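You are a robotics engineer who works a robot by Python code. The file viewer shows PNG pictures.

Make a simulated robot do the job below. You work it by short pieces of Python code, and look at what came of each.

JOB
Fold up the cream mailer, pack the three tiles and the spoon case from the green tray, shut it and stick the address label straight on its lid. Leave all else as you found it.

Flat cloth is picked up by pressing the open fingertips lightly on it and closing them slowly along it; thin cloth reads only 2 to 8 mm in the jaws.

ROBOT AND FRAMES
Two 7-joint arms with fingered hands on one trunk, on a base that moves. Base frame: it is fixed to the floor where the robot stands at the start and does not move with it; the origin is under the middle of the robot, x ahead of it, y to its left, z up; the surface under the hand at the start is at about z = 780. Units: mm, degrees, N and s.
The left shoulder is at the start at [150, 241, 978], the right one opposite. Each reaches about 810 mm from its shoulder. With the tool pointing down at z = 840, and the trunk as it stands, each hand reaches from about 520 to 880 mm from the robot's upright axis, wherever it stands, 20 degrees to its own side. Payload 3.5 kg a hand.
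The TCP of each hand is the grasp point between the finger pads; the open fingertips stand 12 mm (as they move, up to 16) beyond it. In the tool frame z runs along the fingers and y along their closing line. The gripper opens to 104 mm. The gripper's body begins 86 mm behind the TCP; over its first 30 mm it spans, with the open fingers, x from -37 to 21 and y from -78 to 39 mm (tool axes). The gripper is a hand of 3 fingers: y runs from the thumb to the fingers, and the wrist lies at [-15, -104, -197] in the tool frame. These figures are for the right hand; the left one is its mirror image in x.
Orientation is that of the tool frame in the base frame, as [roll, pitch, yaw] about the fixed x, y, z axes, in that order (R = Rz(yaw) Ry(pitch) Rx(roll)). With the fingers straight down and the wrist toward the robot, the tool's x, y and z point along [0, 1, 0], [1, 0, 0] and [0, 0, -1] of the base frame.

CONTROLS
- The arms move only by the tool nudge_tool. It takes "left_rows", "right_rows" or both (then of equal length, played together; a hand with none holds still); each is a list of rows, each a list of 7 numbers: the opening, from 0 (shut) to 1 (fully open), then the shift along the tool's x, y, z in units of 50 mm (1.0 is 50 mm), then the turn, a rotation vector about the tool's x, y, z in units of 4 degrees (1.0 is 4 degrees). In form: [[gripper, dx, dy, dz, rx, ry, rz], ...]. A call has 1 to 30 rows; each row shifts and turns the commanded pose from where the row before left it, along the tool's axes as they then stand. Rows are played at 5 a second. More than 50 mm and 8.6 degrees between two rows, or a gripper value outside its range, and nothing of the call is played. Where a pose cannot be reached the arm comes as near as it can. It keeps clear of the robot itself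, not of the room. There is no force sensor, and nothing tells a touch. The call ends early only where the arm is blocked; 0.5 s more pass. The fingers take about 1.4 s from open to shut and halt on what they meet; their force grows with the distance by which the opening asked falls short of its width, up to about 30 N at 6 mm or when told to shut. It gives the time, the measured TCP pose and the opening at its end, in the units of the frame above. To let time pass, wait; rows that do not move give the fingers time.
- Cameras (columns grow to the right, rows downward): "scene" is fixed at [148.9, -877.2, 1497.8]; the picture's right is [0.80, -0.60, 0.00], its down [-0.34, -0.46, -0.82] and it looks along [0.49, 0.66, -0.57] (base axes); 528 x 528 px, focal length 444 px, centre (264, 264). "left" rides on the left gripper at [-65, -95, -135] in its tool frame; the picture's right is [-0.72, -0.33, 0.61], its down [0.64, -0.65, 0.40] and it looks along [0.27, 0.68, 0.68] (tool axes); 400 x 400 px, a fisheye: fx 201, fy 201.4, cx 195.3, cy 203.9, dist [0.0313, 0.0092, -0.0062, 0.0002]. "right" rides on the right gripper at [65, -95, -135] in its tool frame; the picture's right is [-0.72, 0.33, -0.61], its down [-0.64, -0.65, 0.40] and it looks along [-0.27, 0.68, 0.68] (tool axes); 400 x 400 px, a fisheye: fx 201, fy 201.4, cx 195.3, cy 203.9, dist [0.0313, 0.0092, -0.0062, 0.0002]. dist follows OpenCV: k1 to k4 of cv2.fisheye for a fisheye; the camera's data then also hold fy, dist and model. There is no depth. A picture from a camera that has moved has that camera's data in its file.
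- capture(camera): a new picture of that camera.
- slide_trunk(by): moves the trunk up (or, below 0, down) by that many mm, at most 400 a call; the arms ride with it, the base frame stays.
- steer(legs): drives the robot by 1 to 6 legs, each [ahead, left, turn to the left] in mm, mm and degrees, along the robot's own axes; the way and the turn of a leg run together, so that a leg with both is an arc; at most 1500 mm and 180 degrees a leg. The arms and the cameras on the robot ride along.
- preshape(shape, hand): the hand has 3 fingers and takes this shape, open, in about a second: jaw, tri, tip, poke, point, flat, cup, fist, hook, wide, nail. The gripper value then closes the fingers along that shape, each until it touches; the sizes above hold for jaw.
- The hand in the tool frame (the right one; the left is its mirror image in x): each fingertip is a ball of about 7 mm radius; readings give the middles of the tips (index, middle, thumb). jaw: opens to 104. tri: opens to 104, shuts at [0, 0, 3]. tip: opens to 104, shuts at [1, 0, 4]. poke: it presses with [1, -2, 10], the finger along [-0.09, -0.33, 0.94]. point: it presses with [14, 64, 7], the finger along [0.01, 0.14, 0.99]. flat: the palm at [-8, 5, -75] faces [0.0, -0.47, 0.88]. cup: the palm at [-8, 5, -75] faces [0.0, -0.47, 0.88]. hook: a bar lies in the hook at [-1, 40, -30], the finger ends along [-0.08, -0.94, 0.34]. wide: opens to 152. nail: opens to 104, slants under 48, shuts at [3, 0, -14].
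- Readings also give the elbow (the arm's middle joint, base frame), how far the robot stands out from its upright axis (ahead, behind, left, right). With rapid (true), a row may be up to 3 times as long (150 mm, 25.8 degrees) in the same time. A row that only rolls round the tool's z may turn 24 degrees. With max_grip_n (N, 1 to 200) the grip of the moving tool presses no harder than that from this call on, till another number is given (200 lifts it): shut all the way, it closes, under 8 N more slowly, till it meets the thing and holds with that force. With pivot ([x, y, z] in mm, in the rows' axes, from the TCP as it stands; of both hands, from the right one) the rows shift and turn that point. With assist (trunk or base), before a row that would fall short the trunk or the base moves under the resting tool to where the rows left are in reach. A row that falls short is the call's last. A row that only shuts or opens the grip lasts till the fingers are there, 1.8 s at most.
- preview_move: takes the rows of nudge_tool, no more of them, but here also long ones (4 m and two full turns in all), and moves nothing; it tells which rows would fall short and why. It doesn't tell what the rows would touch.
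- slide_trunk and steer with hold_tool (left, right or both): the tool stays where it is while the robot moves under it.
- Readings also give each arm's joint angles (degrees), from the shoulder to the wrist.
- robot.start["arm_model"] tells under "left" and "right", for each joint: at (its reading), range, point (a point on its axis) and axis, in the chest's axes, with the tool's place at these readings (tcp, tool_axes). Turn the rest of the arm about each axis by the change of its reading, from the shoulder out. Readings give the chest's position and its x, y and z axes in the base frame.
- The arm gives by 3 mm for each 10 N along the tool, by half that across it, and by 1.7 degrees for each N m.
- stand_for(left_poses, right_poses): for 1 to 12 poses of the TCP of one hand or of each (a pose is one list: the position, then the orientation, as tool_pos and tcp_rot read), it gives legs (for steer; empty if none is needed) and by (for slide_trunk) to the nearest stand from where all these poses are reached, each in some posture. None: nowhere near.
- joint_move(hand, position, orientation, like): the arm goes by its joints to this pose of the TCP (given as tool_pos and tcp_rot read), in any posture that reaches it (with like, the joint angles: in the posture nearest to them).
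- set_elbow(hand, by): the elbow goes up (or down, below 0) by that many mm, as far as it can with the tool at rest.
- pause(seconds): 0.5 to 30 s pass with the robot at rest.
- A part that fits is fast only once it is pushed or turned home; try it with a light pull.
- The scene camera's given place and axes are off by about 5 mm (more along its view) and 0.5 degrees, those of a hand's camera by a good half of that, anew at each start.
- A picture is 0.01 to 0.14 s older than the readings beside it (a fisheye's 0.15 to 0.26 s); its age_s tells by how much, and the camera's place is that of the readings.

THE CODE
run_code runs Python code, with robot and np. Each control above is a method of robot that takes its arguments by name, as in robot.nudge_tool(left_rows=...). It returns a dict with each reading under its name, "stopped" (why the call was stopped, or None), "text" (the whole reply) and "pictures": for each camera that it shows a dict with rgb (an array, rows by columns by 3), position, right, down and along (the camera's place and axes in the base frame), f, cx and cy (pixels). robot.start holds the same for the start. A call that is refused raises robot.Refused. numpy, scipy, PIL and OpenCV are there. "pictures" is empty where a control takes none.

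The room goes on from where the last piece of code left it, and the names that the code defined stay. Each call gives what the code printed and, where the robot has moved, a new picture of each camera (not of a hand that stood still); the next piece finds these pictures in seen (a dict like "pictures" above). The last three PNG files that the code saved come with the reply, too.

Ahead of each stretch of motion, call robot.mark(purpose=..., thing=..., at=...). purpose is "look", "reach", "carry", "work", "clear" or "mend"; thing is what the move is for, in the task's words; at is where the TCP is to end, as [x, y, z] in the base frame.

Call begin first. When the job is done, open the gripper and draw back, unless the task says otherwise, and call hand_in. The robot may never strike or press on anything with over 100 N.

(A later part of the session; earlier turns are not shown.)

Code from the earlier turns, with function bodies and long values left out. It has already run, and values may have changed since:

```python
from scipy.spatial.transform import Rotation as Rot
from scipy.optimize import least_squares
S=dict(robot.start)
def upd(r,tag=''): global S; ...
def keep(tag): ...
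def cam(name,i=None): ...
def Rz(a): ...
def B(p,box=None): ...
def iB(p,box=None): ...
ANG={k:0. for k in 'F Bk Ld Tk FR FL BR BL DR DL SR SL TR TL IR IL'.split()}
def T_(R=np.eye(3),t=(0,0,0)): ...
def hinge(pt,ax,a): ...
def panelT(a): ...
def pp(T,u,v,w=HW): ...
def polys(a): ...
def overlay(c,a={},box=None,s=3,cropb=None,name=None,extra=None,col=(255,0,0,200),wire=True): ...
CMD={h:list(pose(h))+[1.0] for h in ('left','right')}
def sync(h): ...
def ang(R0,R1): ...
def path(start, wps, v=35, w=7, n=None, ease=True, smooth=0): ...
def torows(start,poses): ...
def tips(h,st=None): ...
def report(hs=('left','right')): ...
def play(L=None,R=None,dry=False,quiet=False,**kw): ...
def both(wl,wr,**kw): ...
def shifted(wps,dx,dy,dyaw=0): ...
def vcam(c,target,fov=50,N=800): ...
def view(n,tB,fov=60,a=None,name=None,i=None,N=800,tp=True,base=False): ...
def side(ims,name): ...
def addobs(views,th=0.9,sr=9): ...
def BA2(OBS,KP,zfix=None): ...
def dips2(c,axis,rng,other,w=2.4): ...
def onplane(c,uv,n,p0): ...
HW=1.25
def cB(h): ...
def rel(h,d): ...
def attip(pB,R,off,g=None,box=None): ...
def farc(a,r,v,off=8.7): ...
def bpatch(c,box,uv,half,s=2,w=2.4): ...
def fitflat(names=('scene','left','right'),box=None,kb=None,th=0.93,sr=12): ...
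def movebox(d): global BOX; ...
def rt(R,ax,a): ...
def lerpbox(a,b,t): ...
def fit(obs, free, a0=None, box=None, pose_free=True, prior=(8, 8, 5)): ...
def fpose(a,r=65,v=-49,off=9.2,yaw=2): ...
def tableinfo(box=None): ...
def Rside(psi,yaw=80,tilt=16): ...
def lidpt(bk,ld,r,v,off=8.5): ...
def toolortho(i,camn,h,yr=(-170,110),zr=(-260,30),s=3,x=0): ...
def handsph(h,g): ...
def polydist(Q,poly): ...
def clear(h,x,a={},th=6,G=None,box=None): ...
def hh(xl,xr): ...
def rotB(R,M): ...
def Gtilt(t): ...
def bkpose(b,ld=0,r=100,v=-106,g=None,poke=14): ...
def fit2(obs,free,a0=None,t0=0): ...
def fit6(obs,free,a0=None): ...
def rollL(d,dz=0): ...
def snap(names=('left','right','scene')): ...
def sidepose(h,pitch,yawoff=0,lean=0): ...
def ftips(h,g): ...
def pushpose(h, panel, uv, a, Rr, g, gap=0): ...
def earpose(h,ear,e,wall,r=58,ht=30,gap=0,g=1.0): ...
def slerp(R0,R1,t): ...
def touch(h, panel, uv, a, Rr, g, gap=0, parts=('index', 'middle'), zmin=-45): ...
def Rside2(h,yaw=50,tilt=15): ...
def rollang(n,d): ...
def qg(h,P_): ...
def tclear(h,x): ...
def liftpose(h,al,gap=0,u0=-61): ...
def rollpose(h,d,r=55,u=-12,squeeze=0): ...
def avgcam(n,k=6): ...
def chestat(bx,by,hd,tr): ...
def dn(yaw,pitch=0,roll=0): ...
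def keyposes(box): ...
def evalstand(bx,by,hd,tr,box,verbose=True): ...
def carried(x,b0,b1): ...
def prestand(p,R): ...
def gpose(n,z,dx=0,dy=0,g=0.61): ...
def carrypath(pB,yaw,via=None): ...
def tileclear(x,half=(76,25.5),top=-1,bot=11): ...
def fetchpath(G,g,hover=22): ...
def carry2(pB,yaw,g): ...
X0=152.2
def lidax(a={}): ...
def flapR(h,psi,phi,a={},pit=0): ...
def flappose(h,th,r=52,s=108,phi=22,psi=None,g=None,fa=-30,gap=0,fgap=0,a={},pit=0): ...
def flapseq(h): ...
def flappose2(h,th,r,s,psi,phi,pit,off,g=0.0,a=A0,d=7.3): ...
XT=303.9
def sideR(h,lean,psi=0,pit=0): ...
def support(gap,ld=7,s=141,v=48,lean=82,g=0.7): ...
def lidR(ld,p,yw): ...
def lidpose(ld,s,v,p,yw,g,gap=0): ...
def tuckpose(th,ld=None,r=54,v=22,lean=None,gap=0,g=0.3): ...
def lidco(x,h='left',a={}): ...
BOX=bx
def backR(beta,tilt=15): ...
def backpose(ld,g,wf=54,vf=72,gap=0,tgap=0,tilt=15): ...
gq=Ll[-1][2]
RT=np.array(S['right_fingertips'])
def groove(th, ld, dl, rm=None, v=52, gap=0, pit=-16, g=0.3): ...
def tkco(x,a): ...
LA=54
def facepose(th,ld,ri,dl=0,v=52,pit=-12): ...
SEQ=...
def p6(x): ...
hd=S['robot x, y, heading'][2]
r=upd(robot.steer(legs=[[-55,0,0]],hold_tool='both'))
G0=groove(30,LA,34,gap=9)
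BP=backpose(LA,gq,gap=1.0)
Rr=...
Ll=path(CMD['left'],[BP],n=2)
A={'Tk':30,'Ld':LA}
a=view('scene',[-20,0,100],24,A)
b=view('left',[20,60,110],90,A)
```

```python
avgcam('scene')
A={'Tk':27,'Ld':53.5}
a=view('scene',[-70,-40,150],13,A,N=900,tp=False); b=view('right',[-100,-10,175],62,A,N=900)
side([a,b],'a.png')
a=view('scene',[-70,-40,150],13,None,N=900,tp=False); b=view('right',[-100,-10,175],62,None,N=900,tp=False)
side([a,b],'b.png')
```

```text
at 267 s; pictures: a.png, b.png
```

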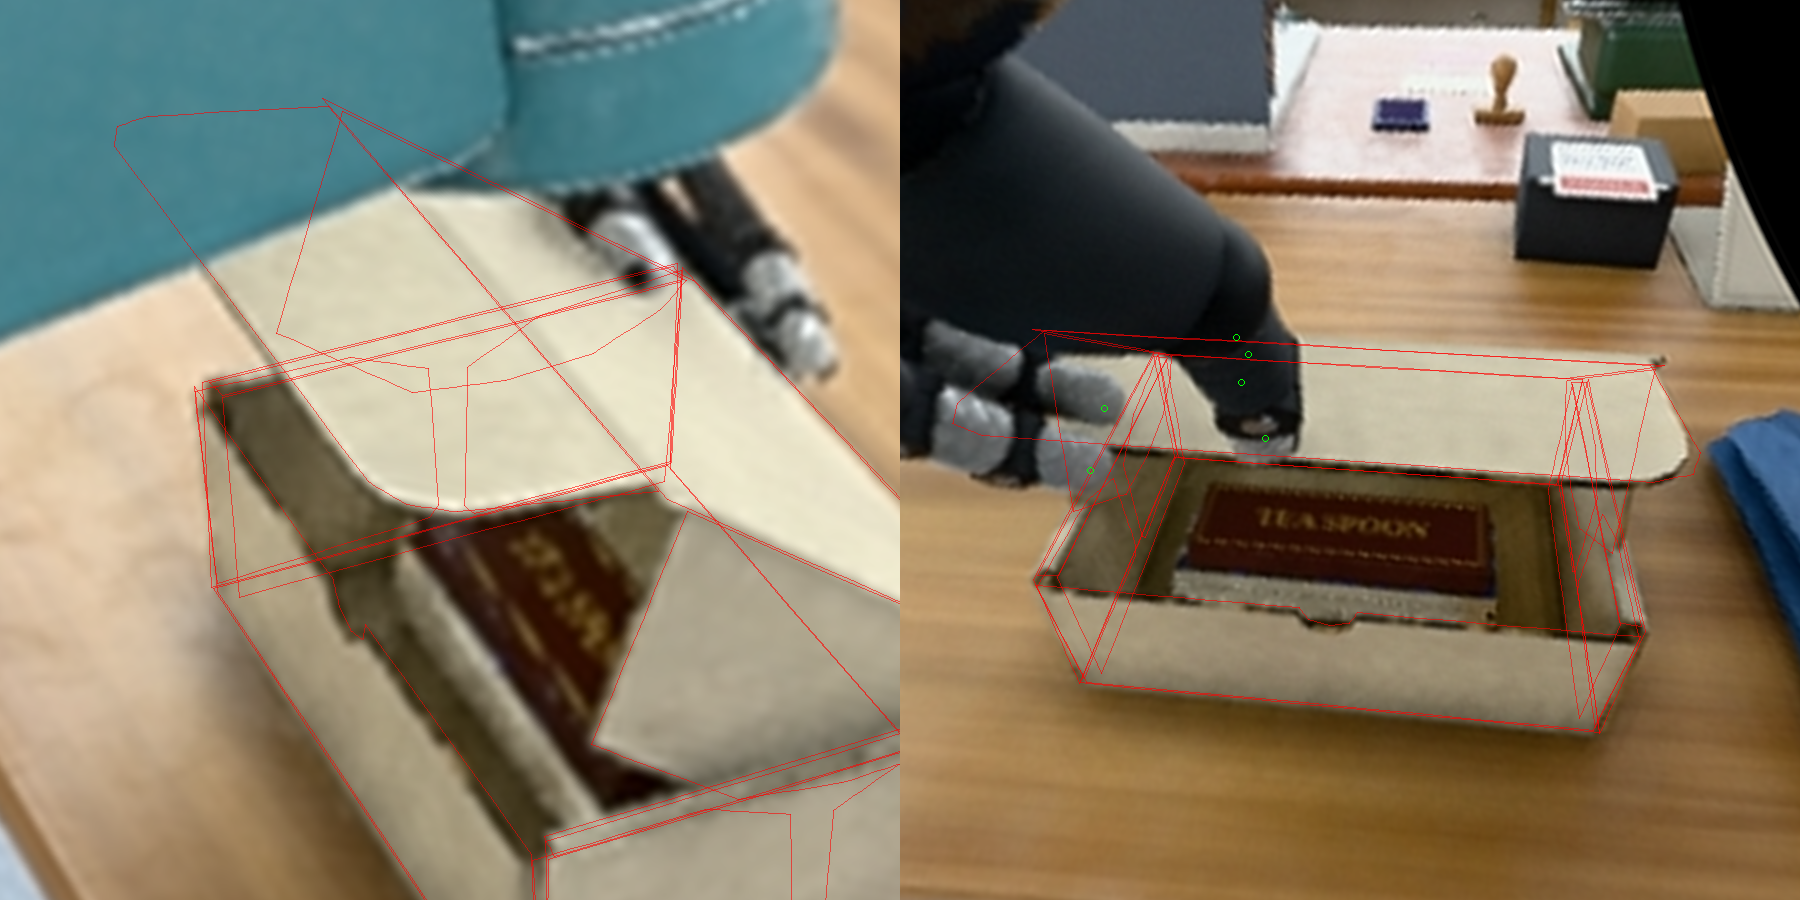

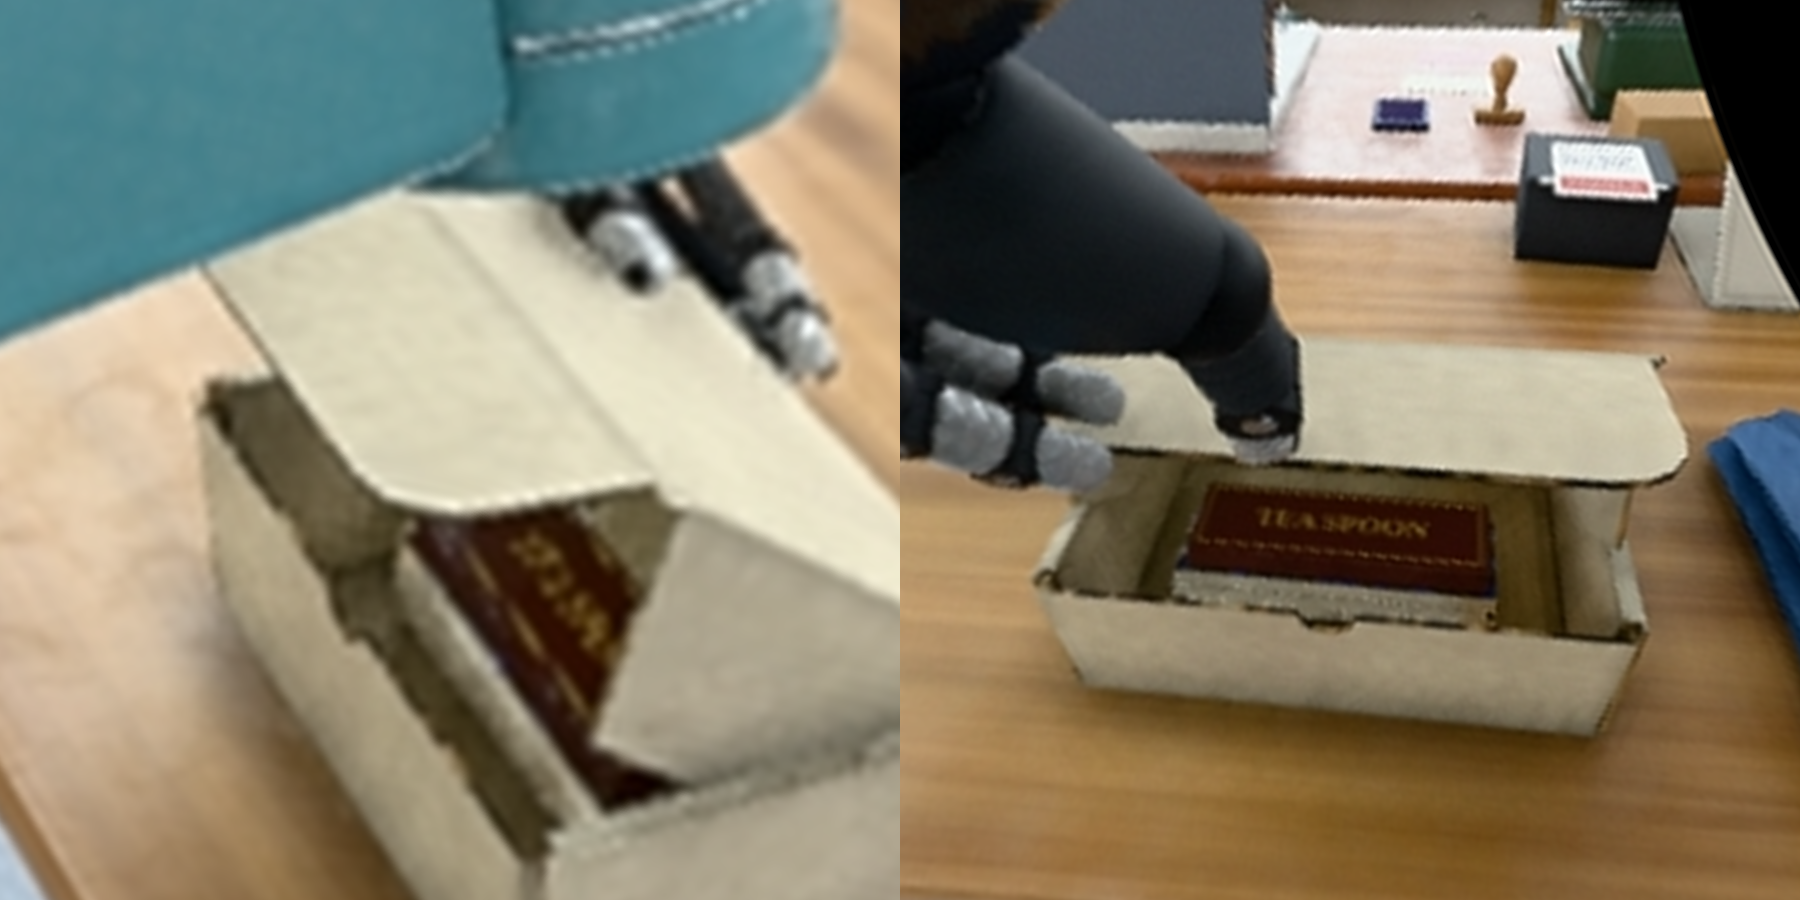

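```python
LA=54.2
Rr=[groove(th,LA,dl) for th,dl in ((27,36),(33,34),(41,32),(49,30),(58,27),(66,24))]
robot.mark(purpose='work',thing='tuck flap of the lid',at=SEQ[9][2][0].tolist())
play(None,Rr); report(('left',))
snap()
A={'Tk':65,'Ld':55}
a=view('scene',[-20,0,100],22,A); b=view('right',[-80,0,120],80,A)
side([a,b],'a.png')
```

```text
["right joints allow a turn about the tool's z of: [80.0, -80.0]"]
right B [-119.2   32.3  142.3] err [-2.6  0.9  1.2] rot [0.  0.1 0.3] w 31.3 q [78, -6, -107, 104, 12, -84, 23]
   tips tool [[5.7, 22.4, 4.0], [-10.9, 21.2, 2.8], [0.2, -24.2, 2.1]] B [[-114.7, 52.8, 131.7], [-105.9, 52.0, 145.9], [-122.9, 8.4, 144.9]]
left B [65.4 66.3 91. ] err [ 0.7  0.1 -1.4] rot [-0.2 -0.   0.2] w 71.7 q [60, 38, -73, 62, 119, -36, 51]
   tips tool [[-5.7, 42.0, 4.1], [10.8, 42.7, 4.8], [0.1, -42.6, 2.6]] B [[99.5, 68.9, 65.5], [88.5, 71.3, 53.5], [34.9, 56.1, 119.0]]
at 269 s; pictures: scene, right, a.png
```

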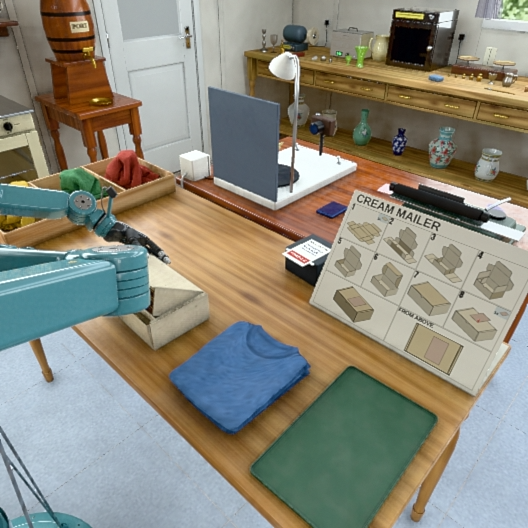

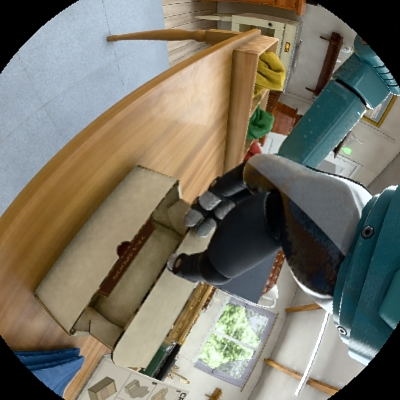

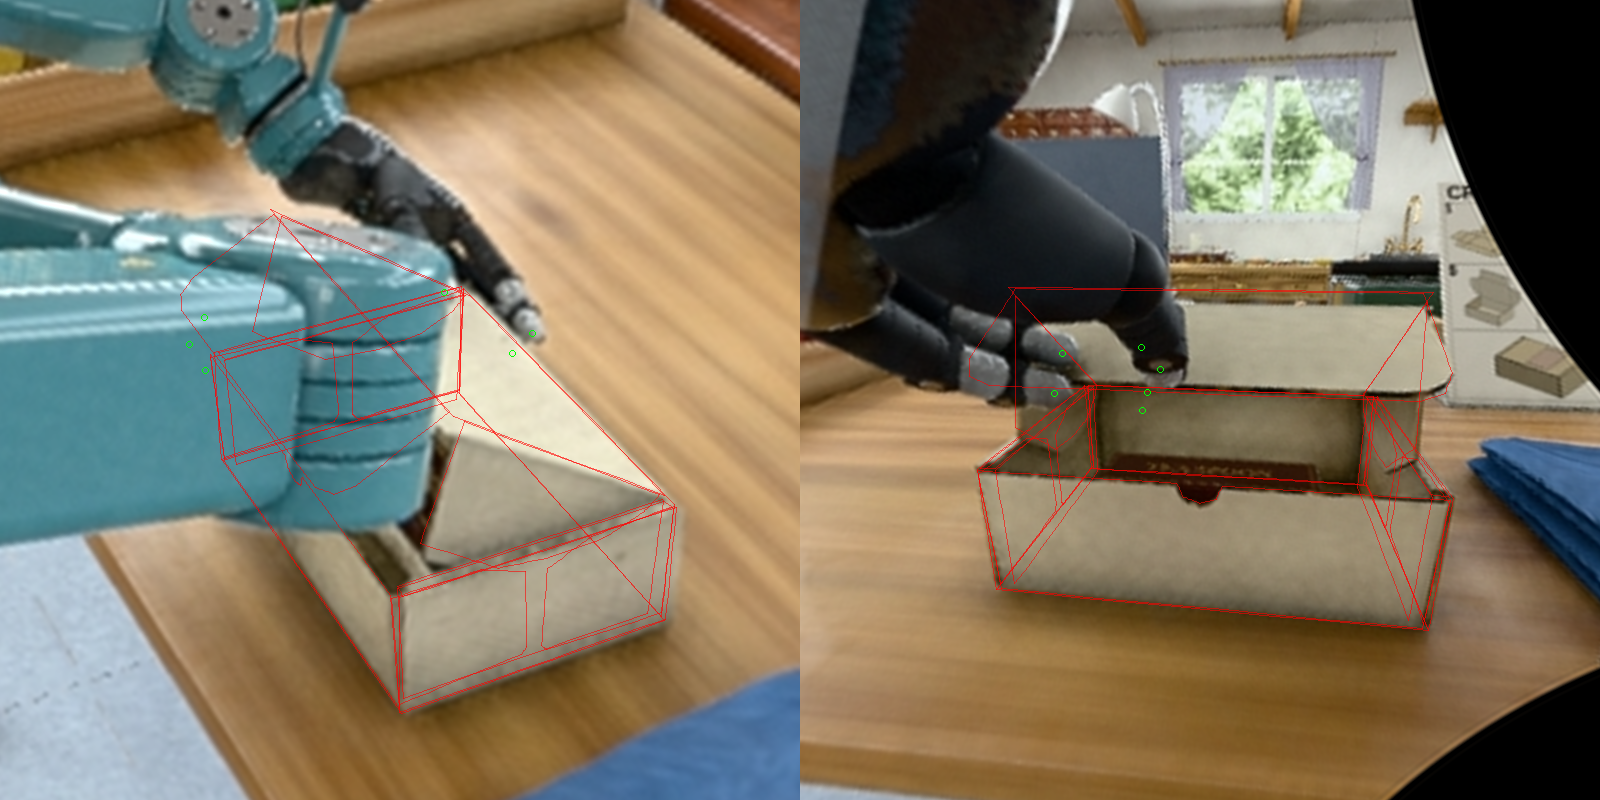

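```python
obs=[('scene',(403,710),'floor',(-77.5,-117,0)),('scene',(671,622),'floor',(77.5,-117,0)),('right',(199,588),'floor',(-78.5,115,0)),('right',(625,631),'floor',(-78.5,-115,0)),
     ('scene',(424,560),'DR',(274,-172,HW)),('scene',(457,445),'DR',(296,-105.3,HW)),('right',(630,308),'Ld',(XT,-105.3,HW)),
     ('right',(450,386),'Tk',(374,0,HW),(374,50,HW)),('right',(580,391),'Tk',(374,0,HW),(374,50,HW)),('right',(180,470),'F',(-153.5,113.6,HW)),('right',(648,497),'F',(-153.5,-113.6,HW))]
bx,A=fit(obs,['Ld','Tk','F'],{'Ld':58,'Tk':58},prior=(4,2,2))
T=panelT(A)['Tk']; print(((iB(tips('right'),bx)-T[:3,3])@T[:3,:3]-[XT,0,HW]).round(1))
T=panelT(A)['Bk']; print(((iB(tips('left'),bx)-T[:3,3])@T[:3,:3]-[77.2,0,HW]).round(1))
T=panelT(A)['Ld']; print(((iB(tips('left'),bx)-T[:3,3])@T[:3,:3]-[X0,0,HW]).round(1))
```

```text
shift [ 2.4  0.  -0.1] {'Ld': 58.5, 'Tk': 49.0, 'F': 86.1} res [0.7 0.5 0.8 0.5 1.  2.  1.3 0.  0.  0.8 0.3]
[[71.4 52.5  5.7]
 [58.9 51.7 -5.4]
 [75.4  8.1 -9.2]]
[[ 64.1  69.1 -19.1]
 [ 51.9  71.5  -8.2]
 [116.5  56.1  46.4]]
[[-22.2  69.1  -1.1]
 [-19.3  71.5  15. ]
 [ 61.   56.1 -11.6]]
at 269 s; pictures: none, as the robot has not moved
```

```python
movebox([2.4,0,0]); ANG['F']=86.3
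FF=Rz(BOX['yaw'])@np.array([2.5,0,-0.5])
ff=lambda x:[x[0]+FF,x[1],CMD['right'][2]]
Rr=[ff(groove(th,LA,dl)) for th,dl in ((68,23),(75,19),(82,13),(88,7))]+[ff(facepose(t,l,ri,dl)) for t,l,ri,dl in ((94,54,73,2),(100,54,65,-1),(104,54.5,58,-2))]
r=play(None,Rr,dry=True)
if 'every row' in r['text']:
    play(None,Rr); report(('left',))
    snap()
    A={'Tk':103,'Ld':55}
    a=view('scene',[-20,0,100],22,A); b=view('right',[-70,0,110],85,A)
    side([a,b],'a.png')
```

```text
{'o': array([430.81568628, -48.187737  , 781.7       ]), 'yaw': np.float64(8.861410193318367)}
preview 7 rows: every row is in reach
right fingertips at the last pose, as now bent (base frame): [[351.0, -8.0, 896.0], [357.0, -8.0, 912.0], [351.0, -54.0, 906.0]]
["right joints allow a turn about the tool's z of: [70.0, -90.0]"]
right B [-80.2  31.5 124.3] err [-2.6 -0.2  0.1] rot [-0.  -0.1  0.1] w 32.0 q [68, -2, -107, 97, -11, -77, 17]
   tips tool [[6.1, 23.8, 3.1], [-10.2, 23.1, 3.3], [0.2, -24.2, 2.1]] B [[-75.5, 54.2, 115.4], [-68.7, 53.5, 130.3], [-82.9, 7.4, 125.4]]
left B [65.9 67.2 92.2] err [ 3.4  1.5 -0.2] rot [-0.4 -0.2  0.5] w 54.9 q [60, 38, -73, 61, 119, -36, 51]
   tips tool [[-6.2, 34.0, 3.8], [11.2, 39.1, 4.1], [-4.1, -31.5, 3.3]] B [[94.6, 68.6, 72.6], [86.2, 72.3, 57.0], [46.3, 57.6, 115.4]]
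at 271 s; pictures: scene, right, left, a.png
```

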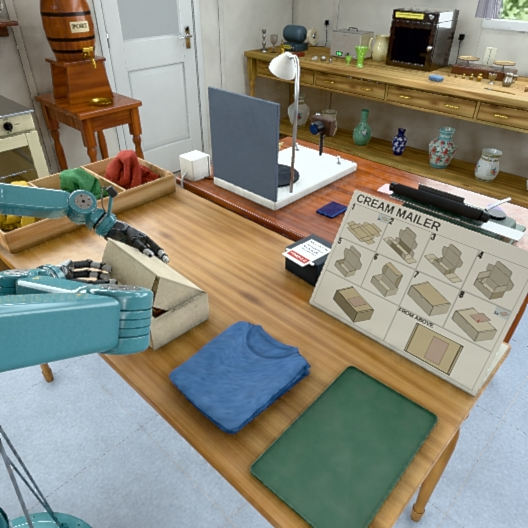

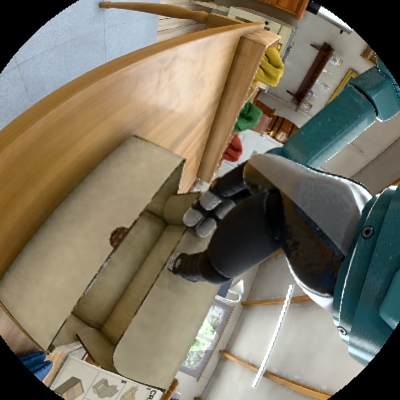

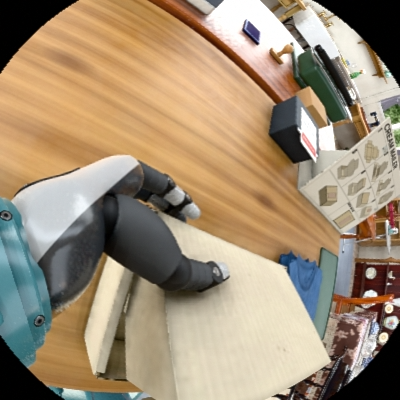

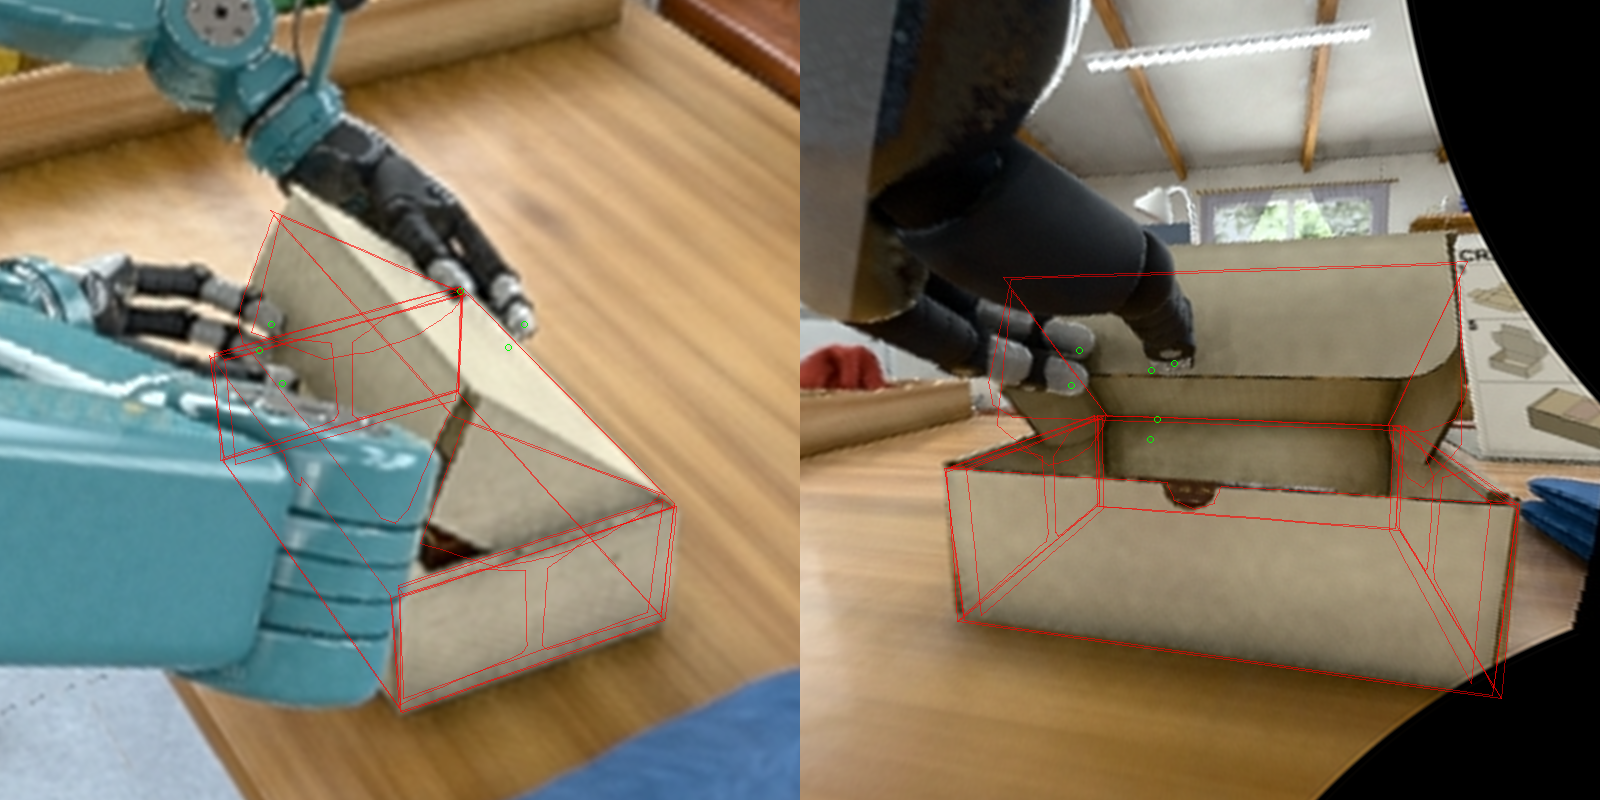

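```python
keep('tuck100')
obs=[('scene',(403,710),'floor',(-77.5,-117,0)),('scene',(668,622),'floor',(77.5,-117,0)),('right',(160,618),'floor',(-78.5,115,0)),
     ('scene',(291,188),'Ld',(XT,105.3,HW)),('scene',(470,390),'Ld',(XT,-105.3,HW)),('right',(657,236),'Ld',(XT,-105.3,HW)),
     ('right',(420,377),'Tk',(374,0,HW),(374,50,HW)),('right',(580,378),'Tk',(374,0,HW),(374,50,HW)),('right',(146,467),'F',(-153.5,113.6,HW)),('right',(714,504),'F',(-153.5,-113.6,HW)),
     ('scene',(266,250),'Tk',(XT,101,HW),(358,101,HW)),('scene',(447,440),'Tk',(XT,-101,HW),(358,-101,HW))]
bx,A=fit(obs,['Ld','Tk','F'],{'Ld':47,'Tk':100},prior=(4,2,2))
T=panelT(A)['Tk']; print(((iB(tips('right'),bx)-T[:3,3])@T[:3,:3]-[XT,0,HW]).round(1))
T=panelT(A)['Bk']; print(((iB(tips('left'),bx)-T[:3,3])@T[:3,:3]-[77.2,0,HW]).round(1))
T=panelT(A)['Ld']; print(((iB(tips('left'),bx)-T[:3,3])@T[:3,:3]-[X0,0,HW]).round(1))
a=view('scene',[-20,0,100],22,A); b=view('left',[40,60,100],80,A)
side([a,b],'a.png')
```

```text
shift [ 2.2  0.2 -0.6] {'Ld': 49.0, 'Tk': 97.7, 'F': 85.2} res [0.6 0.2 1.5 0.9 1.  0.2 0.  0.6 0.1 0.3 1.3 2.2]
[[ 75.6  53.1  -0.8]
 [ 59.6  52.5  -3.6]
 [ 71.3   6.3 -12.1]]
[[ 71.1  69.5 -13.7]
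 [ 55.4  73.   -5.5]
 [113.1  57.9  35.3]]
[[-13.1  69.5  -6.5]
 [-17.2  73.   10.8]
 [ 51.4  57.9  -6. ]]
at 271 s; pictures: a.png
```

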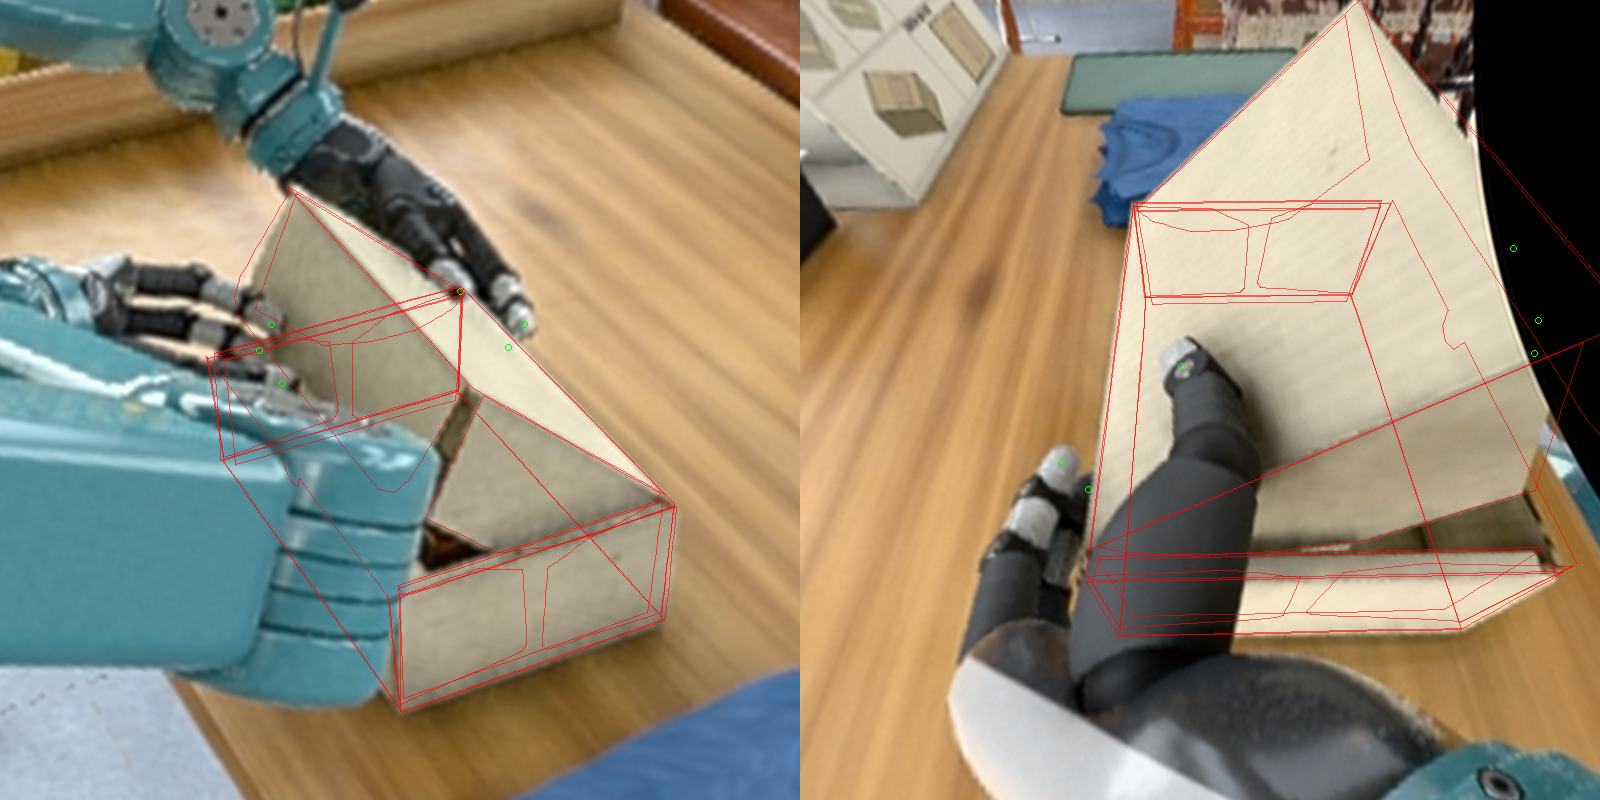

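```python
movebox([1.5,0.2,-0.6]); ANG.update({'Bk':90,'F':85.8})
RT=np.array(S['right_fingertips']); LT=np.array(S['left_fingertips'])
def midpose(th,ld,rm,lean,v=52,pit=-12):
    T=panelT({'Tk':th,'Ld':ld})['Tk']; R=sideR('right',lean,0,pit)
    return ff(list(attip(pp(T,XT+rm,v,HW-8.3),R,RT[1],0.3)))
Lc=[np.array(CMD['left'][0]),CMD['left'][1].copy(),CMD['left'][2]]; PIV=Lc[0]+Lc[1]@LT[1]; VAX=Rz(BOX['yaw'])[:,1]
def lrot(a):
    M=Rot.from_rotvec(-VAX*np.radians(a)).as_matrix(); return [PIV+M@(Lc[0]-PIV),M@Lc[1],Lc[2]]
def thumbld(x):
    X=iB(x[0]+x[1]@LT[2]); f=lambda l:((X-panelT({'Ld':l[0]})['Ld'][:3,3])@panelT({'Ld':l[0]})['Ld'][:3,:3])[2]-(HW-8.75)
    l=least_squares(f,[60]).x[0]; T=panelT({'Ld':l})['Ld']; return round(l,1),round(((X-T[:3,3])@T[:3,:3])[0]-X0)
for a in (0,3,6,9,12,15,18): print(a,thumbld(lrot(a)))
for t,l,rm,ln in ((102,48,58,58),(102,48,56,52),(103,52,54,53),(104,56,51,55),(104.5,60,47,58),(104.5,64,42,61),(104.5,67,39,63)):
    x=midpose(t,l,rm,ln); T=panelT({'Tk':t,'Ld':l})['Tk']; print(t,l,iB(x[0]).round(0),'edge',pp(T,374,0,HW).round(0),tkco(x,{'Tk':t,'Ld':l})[:2],clear('right',x,{'Tk':t,'Ld':l},th=12))
print(iB(CMD['right'][0]))
```

```text
{'o': array([432.26697305, -47.75905682, 781.7       ]), 'yaw': np.float64(8.261410193318367)}
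0 (np.float64(52.0), 52)
3 (np.float64(55.8), 53)
6 (np.float64(59.6), 53)
9 (np.float64(63.2), 54)
12 (np.float64(66.8), 55)
15 (np.float64(70.4), 56)
18 (np.float64(73.9), 56)
102 48 [-82.  30. 126.] edge [-71.   0. 117.] [[73.5, 52.8, -6.5], [57.2, 52.0, -5.9]] Tk:index[z4]-1 Tk:middle[z4]-3 Tk:thumb[z3]7
102 48 [-82.  30. 129.] edge [-71.   0. 117.] [[71.3, 52.8, -8.2], [55.2, 52.0, -5.9]] Tk:index[z4]-0 Tk:middle[z4]-3 Tk:thumb[z3]8
103 52 [-83.  30. 120.] edge [-73.   0. 106.] [[69.3, 52.8, -9.3], [53.4, 52.0, -5.8]] Tk:index[z4]1 Tk:middle[z4]-3 Tk:thumb[z3]9
104 56 [-84.  30. 111.] edge [-73.   0.  95.] [[66.3, 52.8, -10.0], [50.6, 52.0, -5.8]] Tk:index[z4]2 Tk:middle[z4]-3 Tk:thumb[z3]9
104.5 60 [-85.  30. 104.] edge [-74.   0.  84.] [[62.4, 52.8, -10.4], [46.8, 52.0, -5.8]] F:index[z4]9 Tk:index[z4]2 Tk:middle[z4]-3 Tk:thumb[z3]9
104.5 64 [-86.  30.  97.] edge [-74.   0.  74.] [[57.5, 52.8, -10.7], [42.0, 52.0, -5.8]] F:index[z4]3 Tk:index[z4]2 Tk:middle[z4]-3 Tk:thumb[z3]9
104.5 67 [-86.  30.  92.] edge [-73.   0.  66.] [[54.6, 52.8, -11.0], [39.1, 52.0, -5.8]] F:index[z4]-2 F:thumb[z3]8 Tk:index[z4]3 Tk:middle[z4]-3 Tk:thumb[z3]10
[-79.42116321  30.2530769  124.15039726]
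at 271 s; pictures: none, as the robot has not moved
```

```python
Rr=[midpose(*q) for q in ((102,48,58,58),(102,49,55,52),(103,52,50,53),(104,55,46,55),(104.5,58,42,57),(104.5,60.5,39,59))]
Ll=[lrot(a) for a in (0,0,1.5,3.5,5.5,7.5)]
robot.mark(purpose='work',thing='lid, with the tuck guided inside the front wall',at=midpose(104.5,67,34,63)[0].tolist())
play(Ll,Rr)
snap()
A={'Tk':104,'Ld':60}
a=view('scene',[-20,0,100],22,A); b=view('right',[-70,0,100],85,A)
side([a,b],'a.png'); view('left',[0,70,100],85,A,'b.png')
```

```text
["left joints allow a turn about the tool's z of: [50.0, -60.0]", "right joints allow a turn about the tool's z of: [70.0, -90.0]"]
left B [58.1 67.7 89.7] err [2.2 1.3 0.2] rot [-0.1 -0.1  0.4] w 55.4 q [55, 40, -69, 65, 119, -30, 43]
   tips tool [[-6.5, 34.9, 4.0], [10.9, 38.1, 3.9], [-4.4, -33.6, 3.0]] B [[90.0, 69.4, 73.7], [82.0, 73.2, 58.3], [34.1, 57.6, 111.7]]
right B [-85.9  31.2 109.8] err [-2.8  0.7 -0. ] rot [ 0.2 -0.1  0.5] w 32.1 q [66, -1, -104, 96, -5, -74, 16]
   tips tool [[5.8, 21.9, 4.1], [-10.2, 23.1, 3.3], [0.2, -24.2, 2.1]] B [[-81.7, 51.9, 100.5], [-73.9, 53.2, 114.5], [-88.3, 7.1, 111.1]]
at 273 s; pictures: scene, right, left, a.png, b.png
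```

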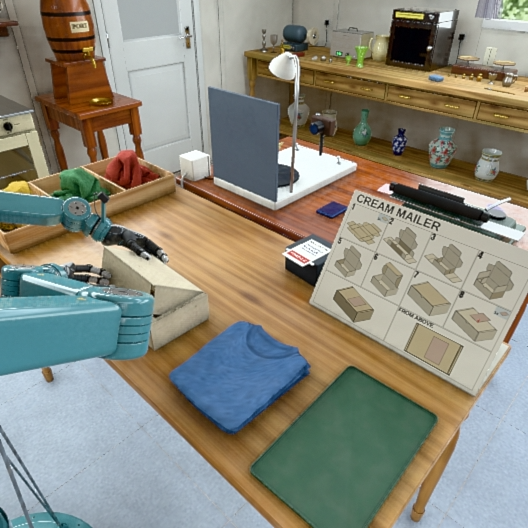

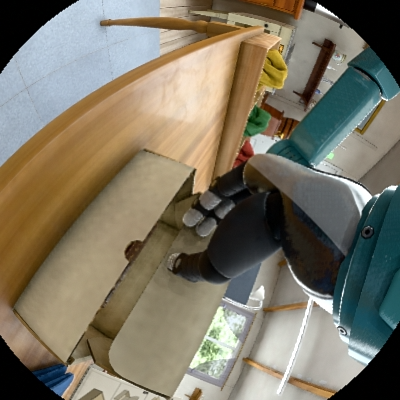

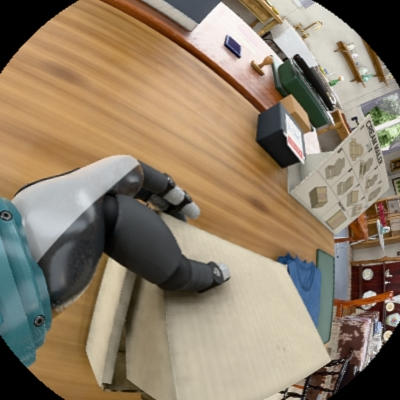

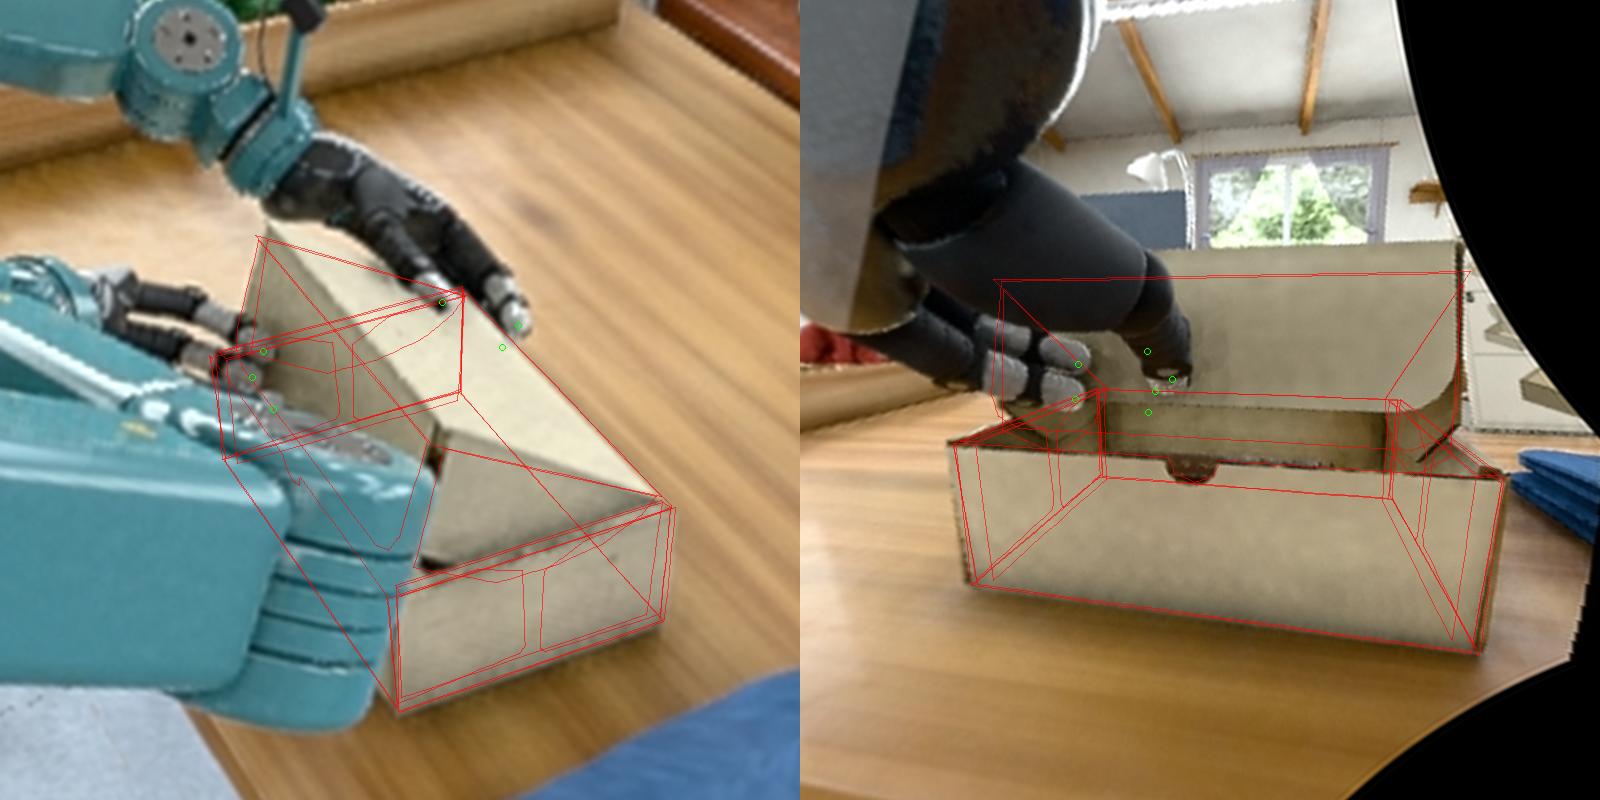

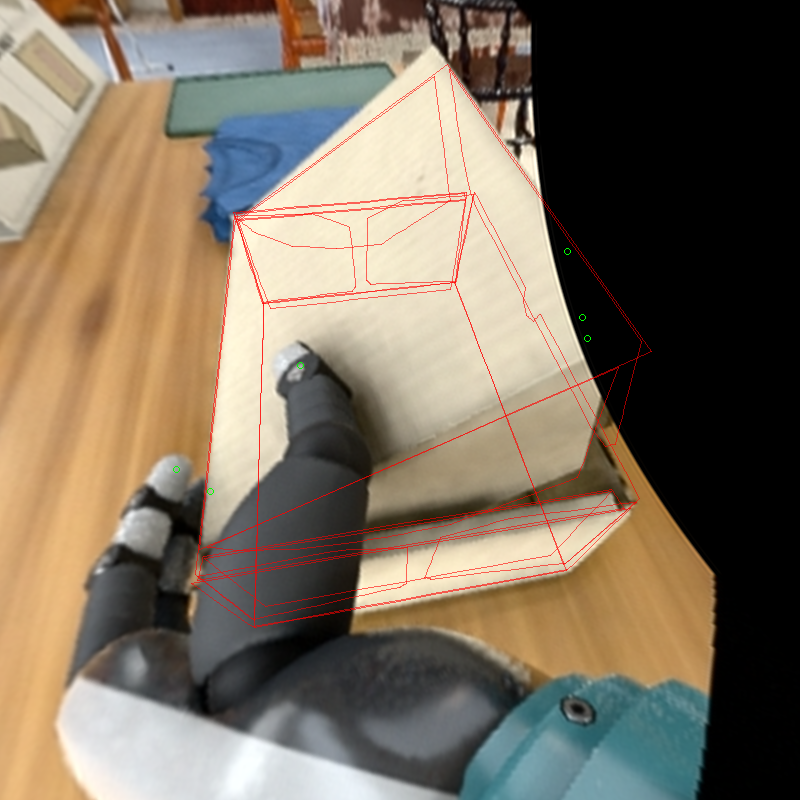

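```python
obs=[('scene',(401,710),'floor',(-77.5,-117,0)),('scene',(666,622),'floor',(77.5,-117,0)),('right',(171,583),'floor',(-78.5,115,0)),('right',(679,655),'floor',(-78.5,-115,0)),
     ('scene',(268,222),'Ld',(XT,105.3,HW)),('scene',(447,424),'Ld',(XT,-105.3,HW)),('right',(662,243),'Ld',(XT,-105.3,HW)),('left',(436,48),'Ld',(XT,-105.3,HW)),
     ('right',(420,404),'Tk',(374,0,HW),(374,50,HW)),('right',(570,411),'Tk',(374,0,HW),(374,50,HW)),('right',(146,442),'F',(-153.5,113.6,HW)),('right',(702,479),'F',(-153.5,-113.6,HW)),
     ('left',(569,573),'floor',(-77.5,117,0)),('left',(233,216),'Bk',(152,-113.6,HW)),('left',(634,505),'F',(-153.5,113.6,HW)),
     ('scene',(252,280),'Tk',(XT,101,HW),(358,101,HW)),('left',(607,420),'Tk',(XT,101,HW),(358,101,HW))]
bx,A=fit(obs[:-1],['Ld','Tk','F','Bk'],{'Ld':54,'Tk':102},prior=(4,2,2))
T=panelT(A)['Tk']; print(((iB(tips('right'),bx)-T[:3,3])@T[:3,:3]-[XT,0,HW]).round(1))
T=panelT(A)['Bk']; print(((iB(tips('left'),bx)-T[:3,3])@T[:3,:3]-[77.2,0,HW]).round(1))
T=panelT(A)['Ld']; print(((iB(tips('left'),bx)-T[:3,3])@T[:3,:3]-[X0,0,HW]).round(1))
TT=panelT(A); hg=pp(TT['Ld'],151.7,0,HW); print('edge radius',np.linalg.norm(pp(TT['Tk'],374,0,0)-hg),'wall',np.linalg.norm(pp(TT['F'],-153.5,0,2.5)-hg))
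```

```text
shift [ 0.5  0.8 -0.1] {'Ld': 56.2, 'Tk': 96.1, 'F': 85.3, 'Bk': 89.3} res [0.7 0.5 2.  2.4 1.5 0.5 1.7 2.2 0.5 0.1 1.9 0.9 1.6 0.4 2.4 1.8]
[[ 70.4  50.9  -1.3]
 [ 54.4  52.2  -1.2]
 [ 64.2   6.1 -12.1]]
[[ 72.1  68.8 -11.7]
 [ 56.6  72.5  -3.9]
 [109.4  56.8  44.6]]
[[-11.6  68.8  -4.5]
 [-13.7  72.5  12.7]
 [ 55.9  56.8  -4.2]]
edge radius 161.58291204716969 wall 159.39786494225788
at 273 s; pictures: none, as the robot has not moved
```

```python
avgcam('scene',8); B0=BOX; BOX=bx
Ax={**A,'Tk':100,'Ld':55.5}
a=view('scene',[-55,0,130],11,Ax,N=900,tp=True); b=view('scene',[-55,0,130],11,None,N=900,tp=False)
side([a,b],'a.png')
a=view('right',[-55,-95,120],40,Ax,N=800,tp=False); b=view('right',[-65,70,120],45,Ax,N=800)
side([a,b],'b.png'); BOX=B0; print(iB(cam('right')['position']))
```

```text
[-250.06780449  -36.34915335  135.58497998]
at 273 s; pictures: a.png, b.png
```

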